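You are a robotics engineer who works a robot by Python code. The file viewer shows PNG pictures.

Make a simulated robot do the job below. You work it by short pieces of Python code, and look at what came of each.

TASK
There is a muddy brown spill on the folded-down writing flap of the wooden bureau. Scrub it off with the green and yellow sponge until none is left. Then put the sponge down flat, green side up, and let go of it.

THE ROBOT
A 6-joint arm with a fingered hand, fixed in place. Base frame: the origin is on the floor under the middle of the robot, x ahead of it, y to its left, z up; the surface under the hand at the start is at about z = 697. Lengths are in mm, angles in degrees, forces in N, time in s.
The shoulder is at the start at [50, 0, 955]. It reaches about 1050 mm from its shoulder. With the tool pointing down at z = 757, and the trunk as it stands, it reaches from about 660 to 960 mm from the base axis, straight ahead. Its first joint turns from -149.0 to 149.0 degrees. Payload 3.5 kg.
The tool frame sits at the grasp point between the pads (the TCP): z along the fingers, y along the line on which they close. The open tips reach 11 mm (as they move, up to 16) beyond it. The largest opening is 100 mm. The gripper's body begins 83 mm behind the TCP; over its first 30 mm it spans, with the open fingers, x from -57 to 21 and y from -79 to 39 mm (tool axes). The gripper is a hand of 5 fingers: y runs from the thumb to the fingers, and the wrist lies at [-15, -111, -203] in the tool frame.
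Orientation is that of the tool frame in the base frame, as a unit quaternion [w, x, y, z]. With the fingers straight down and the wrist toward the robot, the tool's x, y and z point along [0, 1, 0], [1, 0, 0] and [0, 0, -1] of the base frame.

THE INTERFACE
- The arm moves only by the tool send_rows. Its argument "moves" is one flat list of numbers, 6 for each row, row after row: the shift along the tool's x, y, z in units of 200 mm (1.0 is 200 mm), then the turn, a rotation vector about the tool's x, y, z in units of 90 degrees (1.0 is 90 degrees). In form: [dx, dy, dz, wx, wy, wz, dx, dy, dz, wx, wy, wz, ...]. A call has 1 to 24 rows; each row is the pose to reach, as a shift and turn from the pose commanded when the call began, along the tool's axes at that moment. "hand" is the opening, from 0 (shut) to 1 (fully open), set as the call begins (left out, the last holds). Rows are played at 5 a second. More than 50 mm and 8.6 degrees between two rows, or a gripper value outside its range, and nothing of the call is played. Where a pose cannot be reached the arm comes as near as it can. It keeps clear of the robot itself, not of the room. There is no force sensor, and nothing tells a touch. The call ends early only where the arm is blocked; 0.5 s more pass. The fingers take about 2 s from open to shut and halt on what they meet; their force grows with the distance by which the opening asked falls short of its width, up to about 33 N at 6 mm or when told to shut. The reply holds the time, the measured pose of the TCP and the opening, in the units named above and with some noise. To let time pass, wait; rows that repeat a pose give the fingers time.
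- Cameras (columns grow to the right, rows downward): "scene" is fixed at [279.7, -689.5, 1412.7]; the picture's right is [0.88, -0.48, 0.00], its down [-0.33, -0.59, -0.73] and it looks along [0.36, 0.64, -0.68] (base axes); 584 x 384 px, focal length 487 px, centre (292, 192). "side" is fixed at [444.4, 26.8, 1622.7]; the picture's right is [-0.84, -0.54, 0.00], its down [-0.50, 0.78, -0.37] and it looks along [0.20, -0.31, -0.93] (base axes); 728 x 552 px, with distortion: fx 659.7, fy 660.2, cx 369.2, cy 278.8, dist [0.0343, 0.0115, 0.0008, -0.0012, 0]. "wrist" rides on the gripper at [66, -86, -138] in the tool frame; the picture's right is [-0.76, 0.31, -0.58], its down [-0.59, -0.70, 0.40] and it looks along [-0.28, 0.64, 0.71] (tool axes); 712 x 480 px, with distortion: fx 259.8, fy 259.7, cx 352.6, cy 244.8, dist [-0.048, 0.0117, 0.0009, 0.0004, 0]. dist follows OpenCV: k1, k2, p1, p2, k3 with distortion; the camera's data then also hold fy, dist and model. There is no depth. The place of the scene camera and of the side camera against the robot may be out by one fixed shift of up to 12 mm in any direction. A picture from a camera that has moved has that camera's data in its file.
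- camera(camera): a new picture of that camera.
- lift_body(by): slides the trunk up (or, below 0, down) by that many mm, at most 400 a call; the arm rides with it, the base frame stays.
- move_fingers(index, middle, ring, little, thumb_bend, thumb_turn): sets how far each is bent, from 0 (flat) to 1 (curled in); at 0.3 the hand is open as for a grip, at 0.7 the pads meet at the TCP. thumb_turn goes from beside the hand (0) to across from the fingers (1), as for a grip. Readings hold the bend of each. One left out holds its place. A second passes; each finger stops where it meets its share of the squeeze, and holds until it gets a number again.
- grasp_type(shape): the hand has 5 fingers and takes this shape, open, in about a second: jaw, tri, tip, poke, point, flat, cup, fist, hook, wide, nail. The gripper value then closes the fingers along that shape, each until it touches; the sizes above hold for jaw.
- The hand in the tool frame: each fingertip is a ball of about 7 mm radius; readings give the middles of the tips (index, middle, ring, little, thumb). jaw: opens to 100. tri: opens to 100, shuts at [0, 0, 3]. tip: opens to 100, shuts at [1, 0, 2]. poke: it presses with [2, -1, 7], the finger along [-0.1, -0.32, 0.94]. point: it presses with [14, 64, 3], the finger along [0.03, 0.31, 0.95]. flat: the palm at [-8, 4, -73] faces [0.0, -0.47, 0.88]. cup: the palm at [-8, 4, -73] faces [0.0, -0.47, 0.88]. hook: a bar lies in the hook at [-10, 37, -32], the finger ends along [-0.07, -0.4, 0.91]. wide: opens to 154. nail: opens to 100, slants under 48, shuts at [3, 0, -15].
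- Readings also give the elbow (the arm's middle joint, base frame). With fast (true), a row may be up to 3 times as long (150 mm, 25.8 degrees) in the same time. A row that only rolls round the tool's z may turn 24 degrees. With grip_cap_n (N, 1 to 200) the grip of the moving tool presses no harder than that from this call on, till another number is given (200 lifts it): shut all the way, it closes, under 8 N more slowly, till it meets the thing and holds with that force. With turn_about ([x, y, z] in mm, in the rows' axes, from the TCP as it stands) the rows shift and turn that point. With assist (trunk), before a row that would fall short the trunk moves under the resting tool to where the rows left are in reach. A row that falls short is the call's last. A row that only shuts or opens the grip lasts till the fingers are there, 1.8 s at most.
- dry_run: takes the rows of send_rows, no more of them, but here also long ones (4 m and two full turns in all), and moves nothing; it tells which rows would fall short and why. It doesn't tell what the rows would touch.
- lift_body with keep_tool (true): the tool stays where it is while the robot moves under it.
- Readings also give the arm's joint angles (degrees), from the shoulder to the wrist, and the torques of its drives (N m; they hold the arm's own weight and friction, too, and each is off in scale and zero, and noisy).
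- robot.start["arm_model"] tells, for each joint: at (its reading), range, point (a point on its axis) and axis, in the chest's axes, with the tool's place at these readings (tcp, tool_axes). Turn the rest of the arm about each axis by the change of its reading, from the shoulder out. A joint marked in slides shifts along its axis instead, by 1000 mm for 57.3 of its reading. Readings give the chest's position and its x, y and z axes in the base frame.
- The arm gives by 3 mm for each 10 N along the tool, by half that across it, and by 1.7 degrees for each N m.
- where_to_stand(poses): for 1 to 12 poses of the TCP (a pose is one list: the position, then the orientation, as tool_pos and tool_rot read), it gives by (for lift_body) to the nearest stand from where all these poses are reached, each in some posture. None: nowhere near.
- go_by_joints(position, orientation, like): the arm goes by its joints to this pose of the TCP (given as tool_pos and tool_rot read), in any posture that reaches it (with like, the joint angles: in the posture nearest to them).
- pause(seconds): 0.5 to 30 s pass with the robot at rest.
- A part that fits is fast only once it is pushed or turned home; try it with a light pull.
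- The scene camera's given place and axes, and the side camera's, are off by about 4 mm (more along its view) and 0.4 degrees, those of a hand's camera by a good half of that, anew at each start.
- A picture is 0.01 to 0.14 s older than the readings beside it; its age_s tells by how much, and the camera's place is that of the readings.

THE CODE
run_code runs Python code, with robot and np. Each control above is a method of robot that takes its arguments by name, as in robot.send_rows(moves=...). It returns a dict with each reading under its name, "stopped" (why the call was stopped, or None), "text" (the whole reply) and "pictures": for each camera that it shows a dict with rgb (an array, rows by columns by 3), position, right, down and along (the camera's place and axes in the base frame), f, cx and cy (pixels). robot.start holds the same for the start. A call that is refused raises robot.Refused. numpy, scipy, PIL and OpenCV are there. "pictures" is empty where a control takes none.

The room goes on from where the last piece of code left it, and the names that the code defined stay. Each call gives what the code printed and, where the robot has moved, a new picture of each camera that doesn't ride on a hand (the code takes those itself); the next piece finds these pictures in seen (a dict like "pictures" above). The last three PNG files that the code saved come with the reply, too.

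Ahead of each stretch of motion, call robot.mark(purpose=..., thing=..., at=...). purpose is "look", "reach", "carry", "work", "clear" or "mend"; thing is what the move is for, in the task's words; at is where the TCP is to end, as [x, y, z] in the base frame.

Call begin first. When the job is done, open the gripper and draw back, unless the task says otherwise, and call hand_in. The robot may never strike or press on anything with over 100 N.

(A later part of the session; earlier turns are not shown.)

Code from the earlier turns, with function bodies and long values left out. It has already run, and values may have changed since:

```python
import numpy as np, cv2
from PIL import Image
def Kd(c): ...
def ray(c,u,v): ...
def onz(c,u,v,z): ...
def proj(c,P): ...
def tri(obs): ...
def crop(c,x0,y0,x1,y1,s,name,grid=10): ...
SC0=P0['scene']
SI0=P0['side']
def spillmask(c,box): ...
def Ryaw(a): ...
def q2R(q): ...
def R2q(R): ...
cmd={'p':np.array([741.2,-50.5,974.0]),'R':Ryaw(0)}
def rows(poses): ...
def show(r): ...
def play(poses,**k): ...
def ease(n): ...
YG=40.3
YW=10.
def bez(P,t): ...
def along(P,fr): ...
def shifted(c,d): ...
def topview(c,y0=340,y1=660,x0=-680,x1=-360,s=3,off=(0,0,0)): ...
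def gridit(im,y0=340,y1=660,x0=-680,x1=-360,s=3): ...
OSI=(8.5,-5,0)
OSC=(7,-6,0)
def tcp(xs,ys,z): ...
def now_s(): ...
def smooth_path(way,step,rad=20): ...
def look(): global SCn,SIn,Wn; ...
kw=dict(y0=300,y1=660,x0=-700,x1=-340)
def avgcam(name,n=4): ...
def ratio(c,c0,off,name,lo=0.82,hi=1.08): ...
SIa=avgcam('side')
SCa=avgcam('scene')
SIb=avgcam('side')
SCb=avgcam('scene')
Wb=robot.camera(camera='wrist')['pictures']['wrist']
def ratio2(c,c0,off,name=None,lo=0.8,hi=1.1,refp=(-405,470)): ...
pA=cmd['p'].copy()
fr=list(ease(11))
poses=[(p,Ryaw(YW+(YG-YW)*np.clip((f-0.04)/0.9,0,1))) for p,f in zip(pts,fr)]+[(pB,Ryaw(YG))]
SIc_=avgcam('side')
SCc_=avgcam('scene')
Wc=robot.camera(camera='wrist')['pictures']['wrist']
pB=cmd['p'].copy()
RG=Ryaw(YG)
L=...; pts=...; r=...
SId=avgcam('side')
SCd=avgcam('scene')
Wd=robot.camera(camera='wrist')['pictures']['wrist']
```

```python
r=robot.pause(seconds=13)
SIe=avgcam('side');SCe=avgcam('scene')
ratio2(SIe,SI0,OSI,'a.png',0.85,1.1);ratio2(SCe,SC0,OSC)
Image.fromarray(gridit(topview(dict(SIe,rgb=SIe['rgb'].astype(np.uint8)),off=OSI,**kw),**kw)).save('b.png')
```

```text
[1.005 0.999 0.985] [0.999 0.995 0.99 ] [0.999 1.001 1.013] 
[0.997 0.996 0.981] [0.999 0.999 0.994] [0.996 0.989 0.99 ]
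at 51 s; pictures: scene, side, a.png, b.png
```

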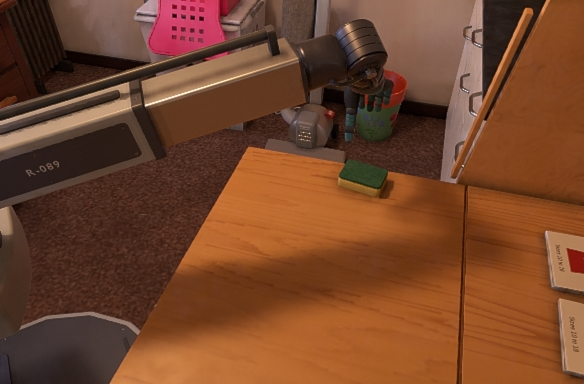

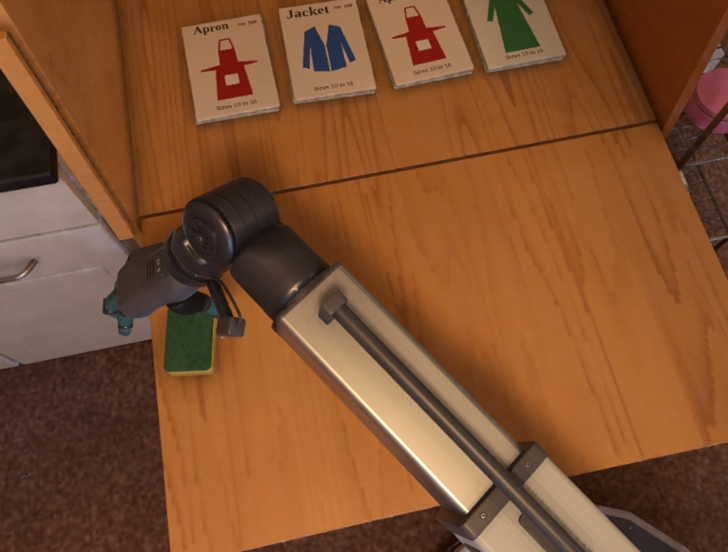

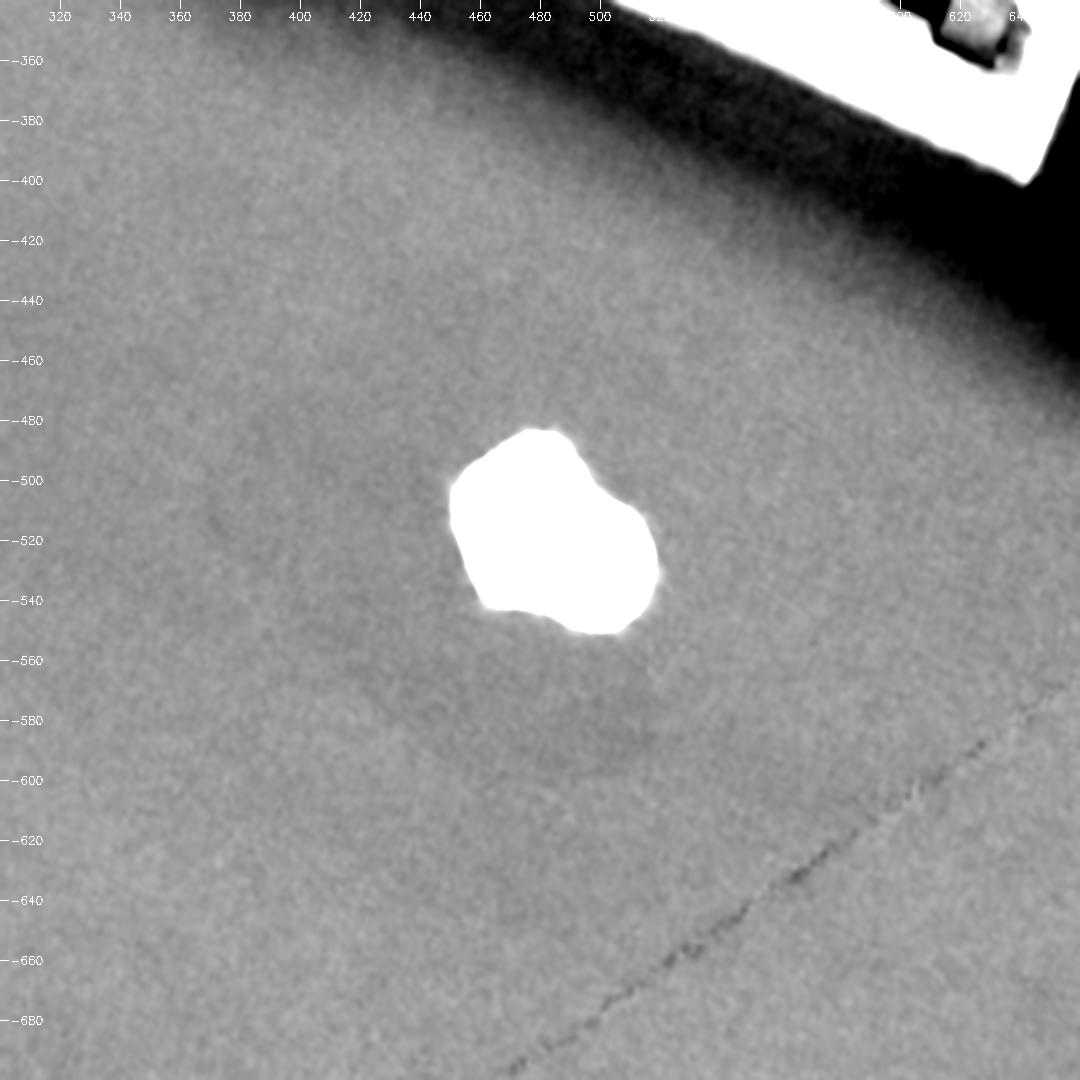

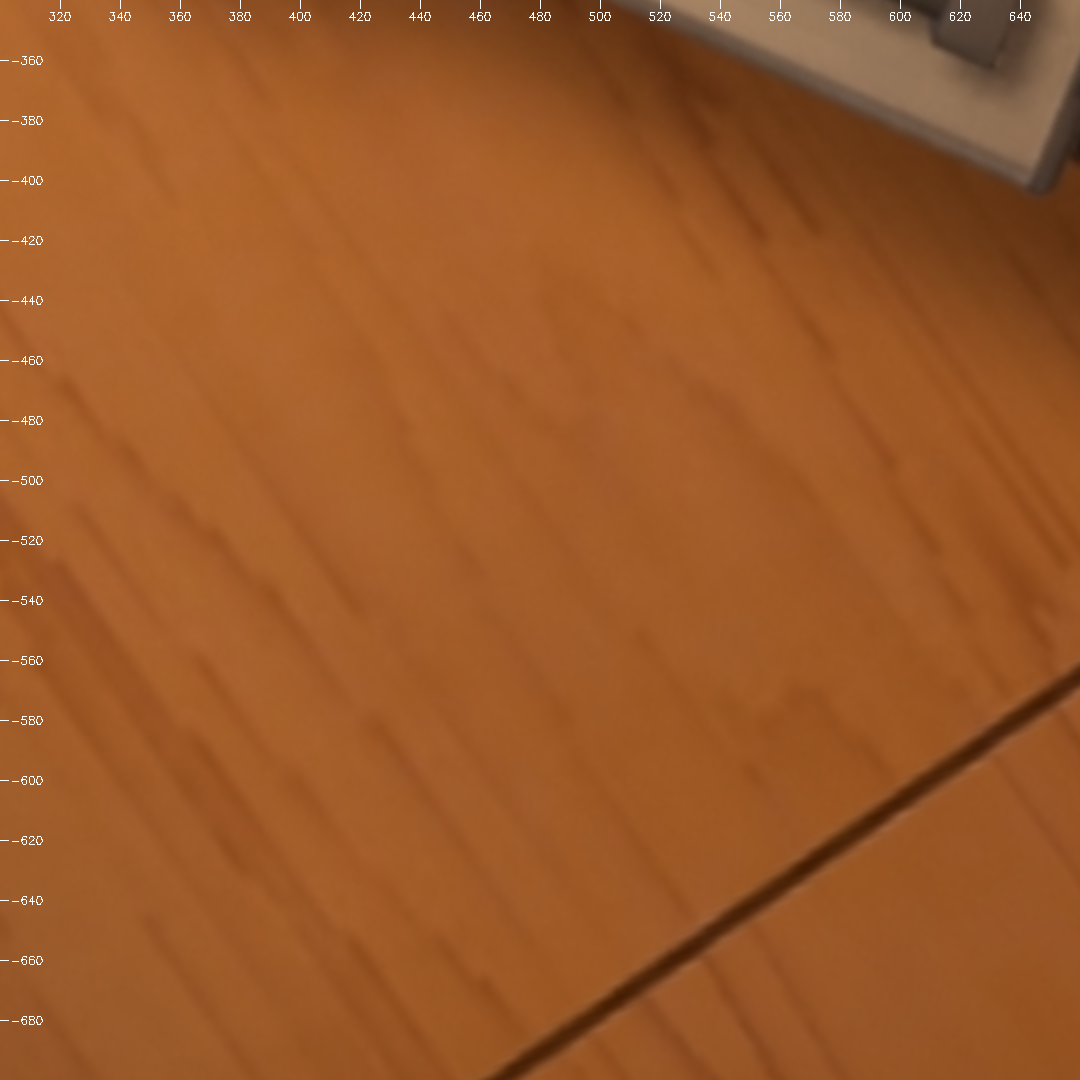

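Request:
hand_in()

```text
Handed in.
```

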